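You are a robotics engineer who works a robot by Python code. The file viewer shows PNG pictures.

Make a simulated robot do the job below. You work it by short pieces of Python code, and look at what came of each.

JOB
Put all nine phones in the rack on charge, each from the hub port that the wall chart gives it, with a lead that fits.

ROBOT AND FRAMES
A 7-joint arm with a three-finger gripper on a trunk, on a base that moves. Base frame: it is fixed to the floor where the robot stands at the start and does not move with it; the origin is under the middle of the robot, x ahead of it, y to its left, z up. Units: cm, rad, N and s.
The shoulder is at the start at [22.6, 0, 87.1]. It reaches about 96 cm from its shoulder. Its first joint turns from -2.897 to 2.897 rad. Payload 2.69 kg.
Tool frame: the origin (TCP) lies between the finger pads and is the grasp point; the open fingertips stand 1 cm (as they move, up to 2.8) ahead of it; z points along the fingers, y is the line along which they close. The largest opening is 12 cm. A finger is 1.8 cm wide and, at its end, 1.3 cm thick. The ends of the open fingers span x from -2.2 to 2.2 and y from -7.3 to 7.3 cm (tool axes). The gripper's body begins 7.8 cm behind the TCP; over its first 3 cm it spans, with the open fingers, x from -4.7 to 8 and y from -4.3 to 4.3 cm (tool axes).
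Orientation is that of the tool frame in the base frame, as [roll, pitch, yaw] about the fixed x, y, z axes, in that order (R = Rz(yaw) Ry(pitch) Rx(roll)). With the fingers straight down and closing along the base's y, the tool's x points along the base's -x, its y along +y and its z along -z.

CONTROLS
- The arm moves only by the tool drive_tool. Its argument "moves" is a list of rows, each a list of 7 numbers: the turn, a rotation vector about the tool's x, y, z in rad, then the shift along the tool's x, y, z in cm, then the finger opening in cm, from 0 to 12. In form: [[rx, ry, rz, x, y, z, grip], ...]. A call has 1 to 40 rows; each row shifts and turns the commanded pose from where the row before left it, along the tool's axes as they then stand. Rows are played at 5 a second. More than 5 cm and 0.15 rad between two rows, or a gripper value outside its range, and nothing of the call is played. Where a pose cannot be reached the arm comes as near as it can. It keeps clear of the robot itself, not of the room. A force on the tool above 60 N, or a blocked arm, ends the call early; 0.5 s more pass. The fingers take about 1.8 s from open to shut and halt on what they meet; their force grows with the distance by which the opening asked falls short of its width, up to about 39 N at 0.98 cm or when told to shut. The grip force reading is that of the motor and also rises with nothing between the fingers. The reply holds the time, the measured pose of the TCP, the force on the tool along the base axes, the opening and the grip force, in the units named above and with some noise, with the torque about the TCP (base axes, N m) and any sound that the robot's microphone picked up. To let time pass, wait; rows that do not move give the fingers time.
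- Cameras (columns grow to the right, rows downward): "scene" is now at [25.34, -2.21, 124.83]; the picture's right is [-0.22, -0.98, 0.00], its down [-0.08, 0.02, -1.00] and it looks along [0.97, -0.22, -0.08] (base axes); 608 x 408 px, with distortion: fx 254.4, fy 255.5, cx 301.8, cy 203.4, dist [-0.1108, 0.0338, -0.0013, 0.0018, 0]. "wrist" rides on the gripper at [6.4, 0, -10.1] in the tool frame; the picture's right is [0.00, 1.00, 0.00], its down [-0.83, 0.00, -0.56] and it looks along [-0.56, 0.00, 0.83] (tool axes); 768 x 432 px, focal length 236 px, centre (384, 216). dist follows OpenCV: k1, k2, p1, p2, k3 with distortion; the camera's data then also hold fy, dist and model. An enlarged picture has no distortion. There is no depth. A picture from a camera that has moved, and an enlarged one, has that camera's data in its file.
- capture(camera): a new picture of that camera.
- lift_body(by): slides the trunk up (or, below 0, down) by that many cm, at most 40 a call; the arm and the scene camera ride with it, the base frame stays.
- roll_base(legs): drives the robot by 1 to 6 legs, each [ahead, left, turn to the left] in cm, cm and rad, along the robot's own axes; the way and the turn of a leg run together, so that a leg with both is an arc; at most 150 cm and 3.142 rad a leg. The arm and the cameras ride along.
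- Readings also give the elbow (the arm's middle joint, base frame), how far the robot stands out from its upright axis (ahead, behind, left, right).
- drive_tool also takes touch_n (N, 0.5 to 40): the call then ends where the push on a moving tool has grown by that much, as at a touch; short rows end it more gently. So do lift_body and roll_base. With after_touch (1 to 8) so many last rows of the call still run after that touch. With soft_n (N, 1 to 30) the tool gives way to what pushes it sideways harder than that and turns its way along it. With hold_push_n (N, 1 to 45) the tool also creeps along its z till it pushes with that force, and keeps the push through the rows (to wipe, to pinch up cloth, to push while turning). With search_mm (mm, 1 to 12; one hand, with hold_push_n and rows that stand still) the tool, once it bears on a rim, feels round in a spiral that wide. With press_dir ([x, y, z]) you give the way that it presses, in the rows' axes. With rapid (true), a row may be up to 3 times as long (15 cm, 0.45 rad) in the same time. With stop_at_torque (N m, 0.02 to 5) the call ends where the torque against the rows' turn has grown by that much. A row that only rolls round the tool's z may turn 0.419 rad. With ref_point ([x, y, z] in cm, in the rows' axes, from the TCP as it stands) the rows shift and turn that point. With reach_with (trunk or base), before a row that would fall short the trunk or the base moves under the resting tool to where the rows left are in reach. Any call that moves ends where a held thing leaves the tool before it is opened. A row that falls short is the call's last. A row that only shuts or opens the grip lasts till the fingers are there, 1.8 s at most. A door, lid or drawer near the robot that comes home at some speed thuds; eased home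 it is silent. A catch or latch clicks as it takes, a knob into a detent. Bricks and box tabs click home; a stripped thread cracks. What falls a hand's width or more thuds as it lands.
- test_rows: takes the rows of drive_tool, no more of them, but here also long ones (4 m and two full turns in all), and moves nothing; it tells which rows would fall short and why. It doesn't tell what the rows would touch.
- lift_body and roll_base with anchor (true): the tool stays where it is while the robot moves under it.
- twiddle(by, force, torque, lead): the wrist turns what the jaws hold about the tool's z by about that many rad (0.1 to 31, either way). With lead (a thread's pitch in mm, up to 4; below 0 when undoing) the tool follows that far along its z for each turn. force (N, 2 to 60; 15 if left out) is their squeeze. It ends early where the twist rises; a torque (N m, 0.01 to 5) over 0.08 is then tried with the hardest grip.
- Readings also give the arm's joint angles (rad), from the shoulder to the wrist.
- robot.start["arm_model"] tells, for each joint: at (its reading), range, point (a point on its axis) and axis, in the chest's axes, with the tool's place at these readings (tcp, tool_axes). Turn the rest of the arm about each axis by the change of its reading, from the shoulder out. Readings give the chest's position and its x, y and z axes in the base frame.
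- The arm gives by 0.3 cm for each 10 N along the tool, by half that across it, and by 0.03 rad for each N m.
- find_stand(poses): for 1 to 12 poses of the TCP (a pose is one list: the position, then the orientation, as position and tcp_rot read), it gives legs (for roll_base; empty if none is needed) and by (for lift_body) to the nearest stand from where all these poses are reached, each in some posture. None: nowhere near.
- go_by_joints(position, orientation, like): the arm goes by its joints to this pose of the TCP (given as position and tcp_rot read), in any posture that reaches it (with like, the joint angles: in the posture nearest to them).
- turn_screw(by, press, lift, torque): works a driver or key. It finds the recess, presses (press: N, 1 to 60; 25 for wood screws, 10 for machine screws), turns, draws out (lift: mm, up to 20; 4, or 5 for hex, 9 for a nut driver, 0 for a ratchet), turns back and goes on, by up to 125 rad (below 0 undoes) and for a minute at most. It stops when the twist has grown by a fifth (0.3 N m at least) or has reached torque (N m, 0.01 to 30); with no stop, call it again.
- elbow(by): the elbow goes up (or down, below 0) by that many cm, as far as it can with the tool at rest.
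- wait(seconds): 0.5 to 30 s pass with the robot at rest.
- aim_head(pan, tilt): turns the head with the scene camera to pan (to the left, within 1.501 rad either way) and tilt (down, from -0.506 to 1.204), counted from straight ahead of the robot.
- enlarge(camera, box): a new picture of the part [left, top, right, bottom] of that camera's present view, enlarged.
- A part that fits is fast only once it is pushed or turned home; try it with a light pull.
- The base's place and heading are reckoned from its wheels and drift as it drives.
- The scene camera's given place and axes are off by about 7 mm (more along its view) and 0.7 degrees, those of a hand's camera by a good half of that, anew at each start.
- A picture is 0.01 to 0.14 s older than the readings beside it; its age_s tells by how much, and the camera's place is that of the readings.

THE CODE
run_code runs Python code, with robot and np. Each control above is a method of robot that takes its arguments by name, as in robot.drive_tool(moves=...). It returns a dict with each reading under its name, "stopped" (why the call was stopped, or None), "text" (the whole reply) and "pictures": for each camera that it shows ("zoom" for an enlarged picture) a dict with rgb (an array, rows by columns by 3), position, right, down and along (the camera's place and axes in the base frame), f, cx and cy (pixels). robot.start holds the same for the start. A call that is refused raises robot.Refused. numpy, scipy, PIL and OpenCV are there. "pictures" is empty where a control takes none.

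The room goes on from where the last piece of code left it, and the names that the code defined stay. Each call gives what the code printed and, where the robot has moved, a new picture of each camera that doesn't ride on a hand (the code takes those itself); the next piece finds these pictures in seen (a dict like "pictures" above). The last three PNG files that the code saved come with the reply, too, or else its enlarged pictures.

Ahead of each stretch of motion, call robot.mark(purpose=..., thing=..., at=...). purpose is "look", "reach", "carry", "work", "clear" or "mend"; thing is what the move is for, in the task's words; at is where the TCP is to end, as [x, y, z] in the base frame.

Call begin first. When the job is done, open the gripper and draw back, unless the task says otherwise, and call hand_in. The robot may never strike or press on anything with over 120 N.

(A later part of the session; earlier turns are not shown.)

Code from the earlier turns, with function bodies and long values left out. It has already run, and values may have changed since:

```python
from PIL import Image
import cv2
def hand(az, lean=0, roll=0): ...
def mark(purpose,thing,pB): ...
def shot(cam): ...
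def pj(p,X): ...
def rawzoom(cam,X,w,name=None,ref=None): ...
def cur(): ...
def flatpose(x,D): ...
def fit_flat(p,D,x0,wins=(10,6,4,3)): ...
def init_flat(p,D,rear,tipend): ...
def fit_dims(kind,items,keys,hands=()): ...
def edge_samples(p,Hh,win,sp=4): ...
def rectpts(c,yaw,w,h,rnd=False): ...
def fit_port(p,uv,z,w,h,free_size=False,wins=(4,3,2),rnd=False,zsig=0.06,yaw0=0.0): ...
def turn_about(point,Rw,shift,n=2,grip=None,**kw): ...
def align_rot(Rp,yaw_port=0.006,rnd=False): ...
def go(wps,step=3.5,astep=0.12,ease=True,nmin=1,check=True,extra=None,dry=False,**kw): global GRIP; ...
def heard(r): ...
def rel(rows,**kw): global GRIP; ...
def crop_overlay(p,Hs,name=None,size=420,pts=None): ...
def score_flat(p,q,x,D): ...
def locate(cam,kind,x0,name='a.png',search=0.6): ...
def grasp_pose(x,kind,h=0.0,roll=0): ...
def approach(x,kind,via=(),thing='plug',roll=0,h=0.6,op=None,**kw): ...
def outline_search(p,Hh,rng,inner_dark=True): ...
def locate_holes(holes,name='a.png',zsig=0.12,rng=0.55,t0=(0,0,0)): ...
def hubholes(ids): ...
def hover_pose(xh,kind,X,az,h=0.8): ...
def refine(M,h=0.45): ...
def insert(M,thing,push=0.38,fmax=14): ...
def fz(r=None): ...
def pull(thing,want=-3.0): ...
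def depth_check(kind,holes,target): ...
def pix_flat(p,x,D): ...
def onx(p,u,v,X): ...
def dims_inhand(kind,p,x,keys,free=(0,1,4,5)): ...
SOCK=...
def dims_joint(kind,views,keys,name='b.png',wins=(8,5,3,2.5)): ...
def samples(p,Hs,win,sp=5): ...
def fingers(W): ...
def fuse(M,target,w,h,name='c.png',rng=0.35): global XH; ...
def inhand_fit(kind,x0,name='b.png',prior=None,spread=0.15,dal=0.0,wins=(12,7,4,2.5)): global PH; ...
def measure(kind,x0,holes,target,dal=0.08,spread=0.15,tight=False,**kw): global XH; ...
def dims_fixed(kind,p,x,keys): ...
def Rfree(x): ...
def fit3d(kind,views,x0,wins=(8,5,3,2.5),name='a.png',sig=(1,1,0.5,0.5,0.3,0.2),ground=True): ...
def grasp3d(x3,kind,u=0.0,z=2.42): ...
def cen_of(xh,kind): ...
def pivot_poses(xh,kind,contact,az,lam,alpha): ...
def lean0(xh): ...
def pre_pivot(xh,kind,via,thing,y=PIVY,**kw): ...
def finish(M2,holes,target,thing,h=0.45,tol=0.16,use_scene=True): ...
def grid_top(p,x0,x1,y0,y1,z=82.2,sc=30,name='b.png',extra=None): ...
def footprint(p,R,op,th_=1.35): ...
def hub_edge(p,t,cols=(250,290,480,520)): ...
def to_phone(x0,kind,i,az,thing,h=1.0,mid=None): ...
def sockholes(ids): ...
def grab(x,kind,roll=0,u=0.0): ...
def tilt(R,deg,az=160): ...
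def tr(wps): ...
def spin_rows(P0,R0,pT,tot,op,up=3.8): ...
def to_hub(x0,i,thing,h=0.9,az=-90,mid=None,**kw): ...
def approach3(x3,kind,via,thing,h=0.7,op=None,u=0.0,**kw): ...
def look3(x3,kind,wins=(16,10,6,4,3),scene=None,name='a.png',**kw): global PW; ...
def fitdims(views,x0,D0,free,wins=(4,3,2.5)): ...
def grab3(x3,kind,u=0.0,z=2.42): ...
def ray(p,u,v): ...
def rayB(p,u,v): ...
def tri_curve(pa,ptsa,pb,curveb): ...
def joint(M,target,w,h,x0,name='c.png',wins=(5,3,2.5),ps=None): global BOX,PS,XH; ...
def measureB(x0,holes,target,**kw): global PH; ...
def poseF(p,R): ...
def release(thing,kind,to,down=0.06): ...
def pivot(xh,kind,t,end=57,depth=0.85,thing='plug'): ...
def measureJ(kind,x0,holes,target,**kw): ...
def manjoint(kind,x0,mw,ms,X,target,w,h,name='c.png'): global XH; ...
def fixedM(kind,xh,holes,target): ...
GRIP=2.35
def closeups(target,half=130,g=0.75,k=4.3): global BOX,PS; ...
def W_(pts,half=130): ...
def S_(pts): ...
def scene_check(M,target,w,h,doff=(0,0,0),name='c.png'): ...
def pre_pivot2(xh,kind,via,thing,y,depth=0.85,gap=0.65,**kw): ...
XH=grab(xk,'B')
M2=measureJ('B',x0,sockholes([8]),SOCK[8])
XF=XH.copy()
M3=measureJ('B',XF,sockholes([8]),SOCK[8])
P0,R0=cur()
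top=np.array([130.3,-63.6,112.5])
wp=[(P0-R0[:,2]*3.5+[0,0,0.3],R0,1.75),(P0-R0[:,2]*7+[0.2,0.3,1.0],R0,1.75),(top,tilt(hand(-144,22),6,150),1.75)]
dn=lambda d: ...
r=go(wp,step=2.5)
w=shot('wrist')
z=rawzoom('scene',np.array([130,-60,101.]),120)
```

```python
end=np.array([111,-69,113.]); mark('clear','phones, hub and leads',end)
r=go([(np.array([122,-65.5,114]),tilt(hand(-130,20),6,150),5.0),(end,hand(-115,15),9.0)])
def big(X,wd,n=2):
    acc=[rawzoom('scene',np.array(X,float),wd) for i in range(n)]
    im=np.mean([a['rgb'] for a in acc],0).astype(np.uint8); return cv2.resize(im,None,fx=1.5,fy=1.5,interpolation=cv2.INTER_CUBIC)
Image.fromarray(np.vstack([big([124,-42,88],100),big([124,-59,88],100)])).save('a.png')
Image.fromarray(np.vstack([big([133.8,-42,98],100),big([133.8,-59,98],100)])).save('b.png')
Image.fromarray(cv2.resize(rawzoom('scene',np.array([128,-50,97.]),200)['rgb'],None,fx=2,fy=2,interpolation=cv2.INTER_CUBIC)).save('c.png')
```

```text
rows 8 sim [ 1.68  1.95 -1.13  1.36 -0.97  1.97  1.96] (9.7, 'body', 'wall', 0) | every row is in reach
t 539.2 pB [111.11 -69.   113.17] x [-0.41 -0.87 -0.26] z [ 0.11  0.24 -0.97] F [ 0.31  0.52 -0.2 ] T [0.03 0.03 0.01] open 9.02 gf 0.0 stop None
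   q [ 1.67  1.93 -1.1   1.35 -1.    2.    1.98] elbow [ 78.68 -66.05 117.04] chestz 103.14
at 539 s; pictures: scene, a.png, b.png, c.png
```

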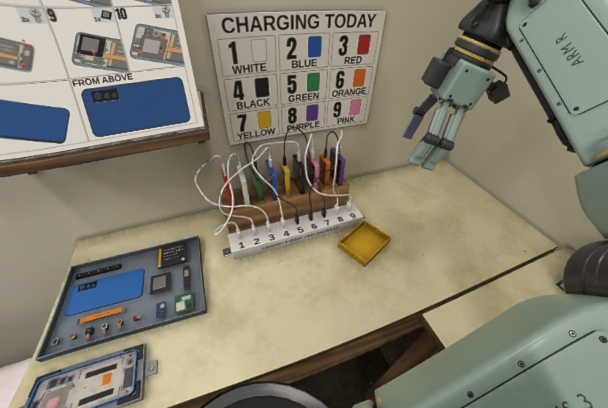

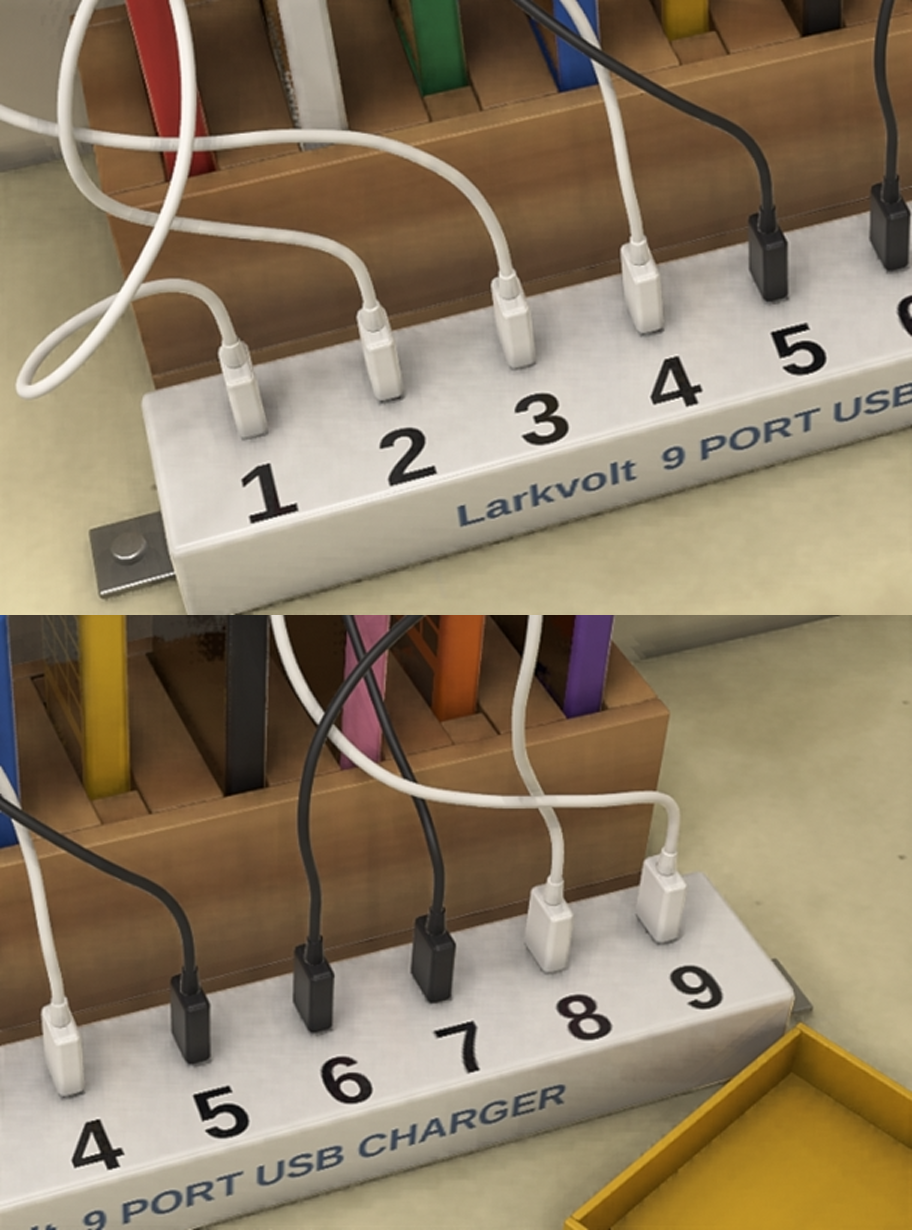

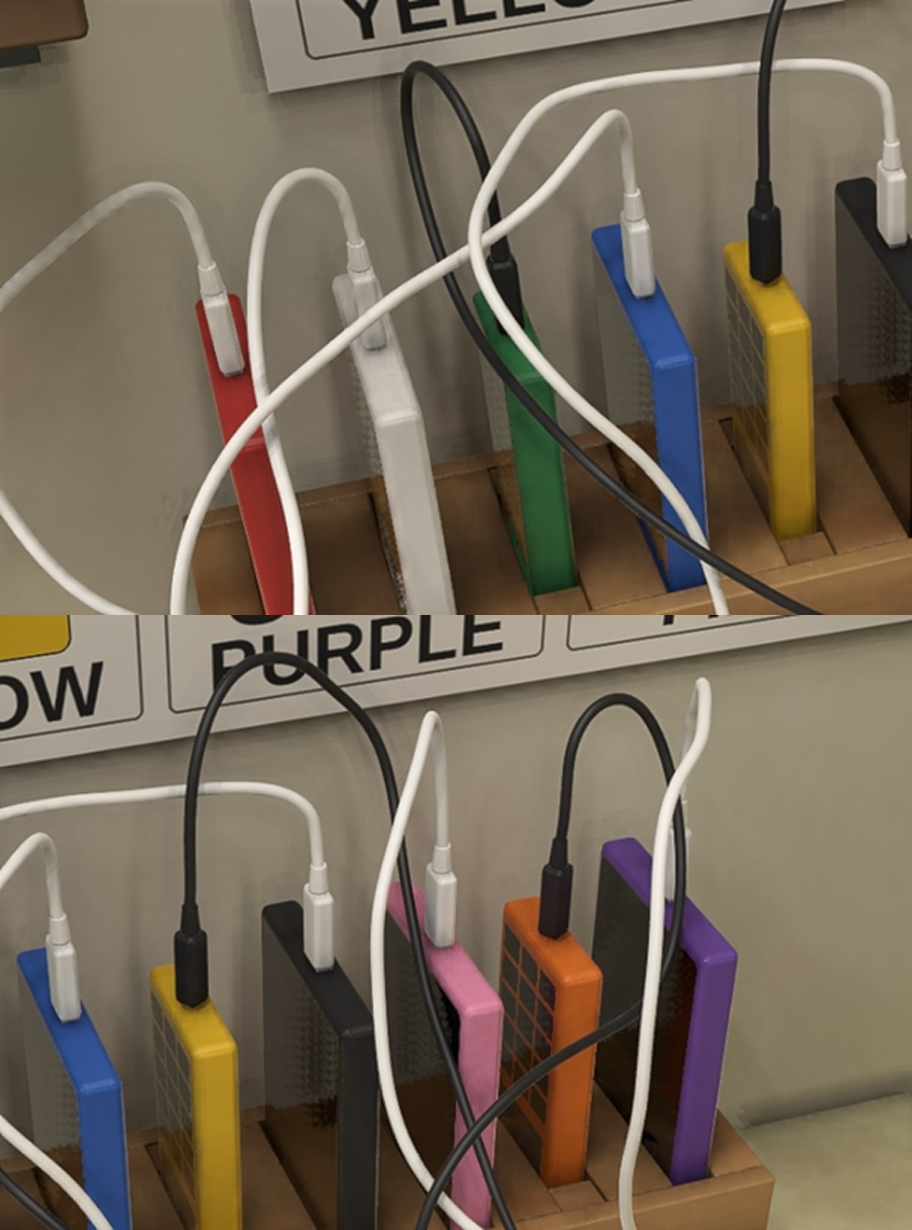

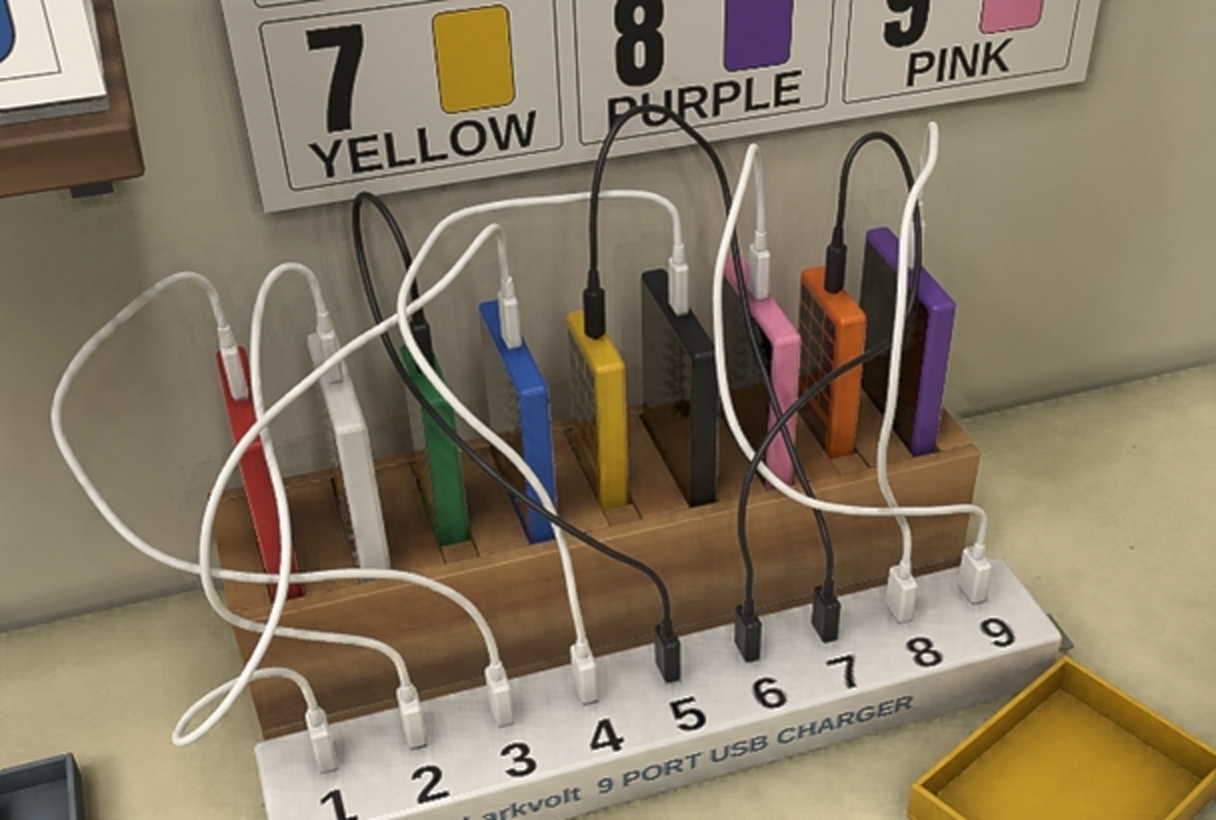

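```python
w=shot('wrist'); Image.fromarray(w['rgb']).save('a.png')
ims=[]
for X in (SOCK[9]+[0,0,0.5],SOCK[3]+[0,0,0.5]):
    u=pj(w,X); print(u)
    try: ims.append(rawzoom('wrist',X,128,ref=w)['rgb'])
    except Exception as e: print(e)
Image.fromarray(np.vstack(ims)).save('b.png')
Image.fromarray(np.vstack([big(SOCK[9],100),big(SOCK[3],100)])).save('c.png')
```

```text
[234.06 186.89]
[335.09 262.87]
at 539 s; pictures: a.png, b.png, c.png
```

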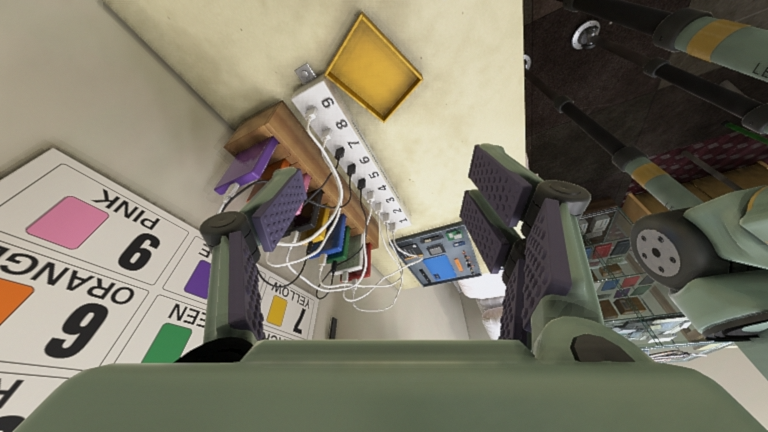

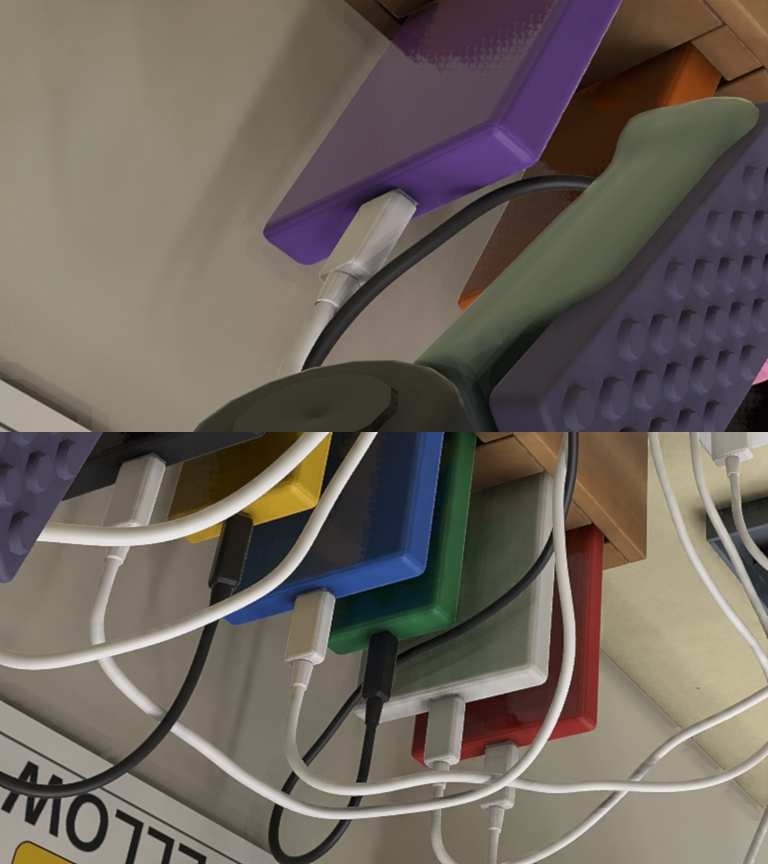

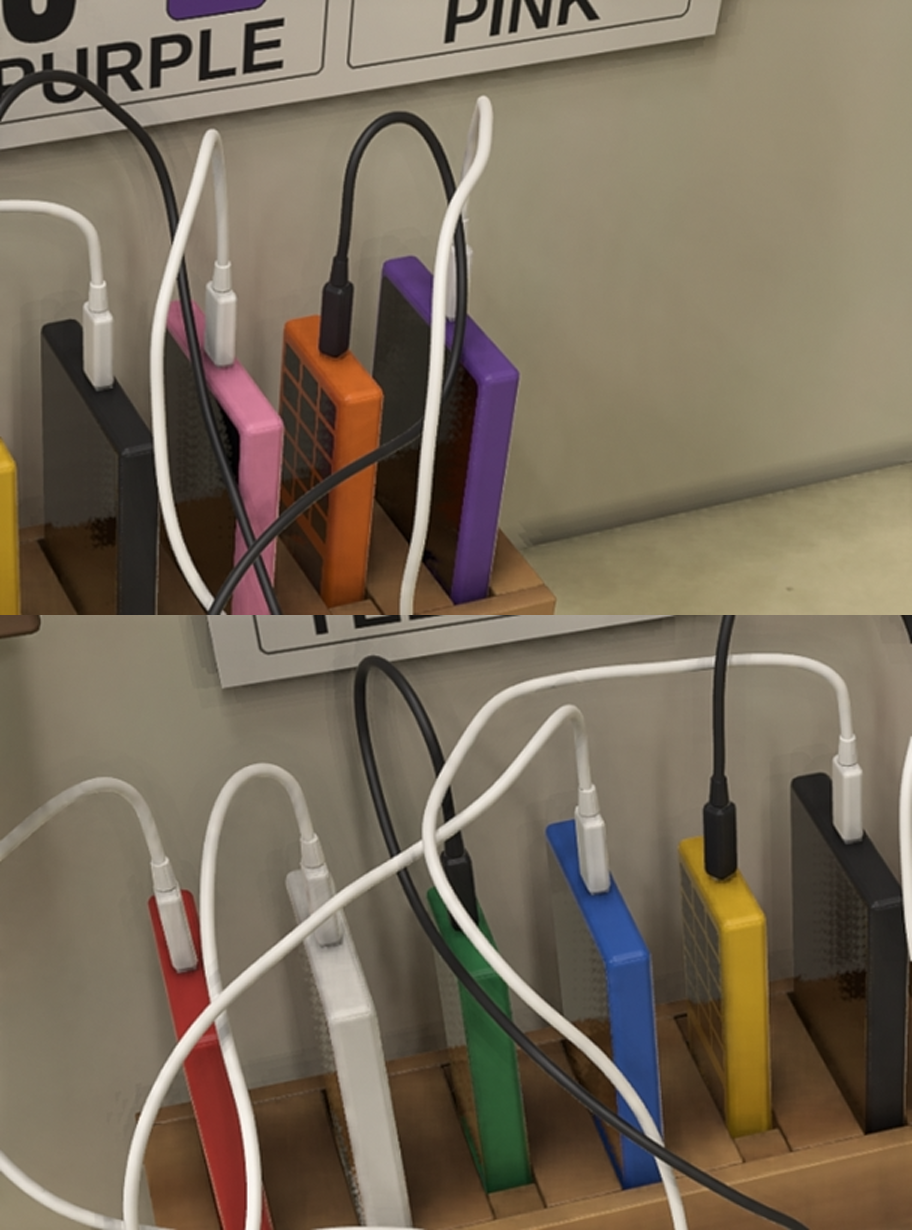

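Request:
hand_in()

```text
Handed in.
```

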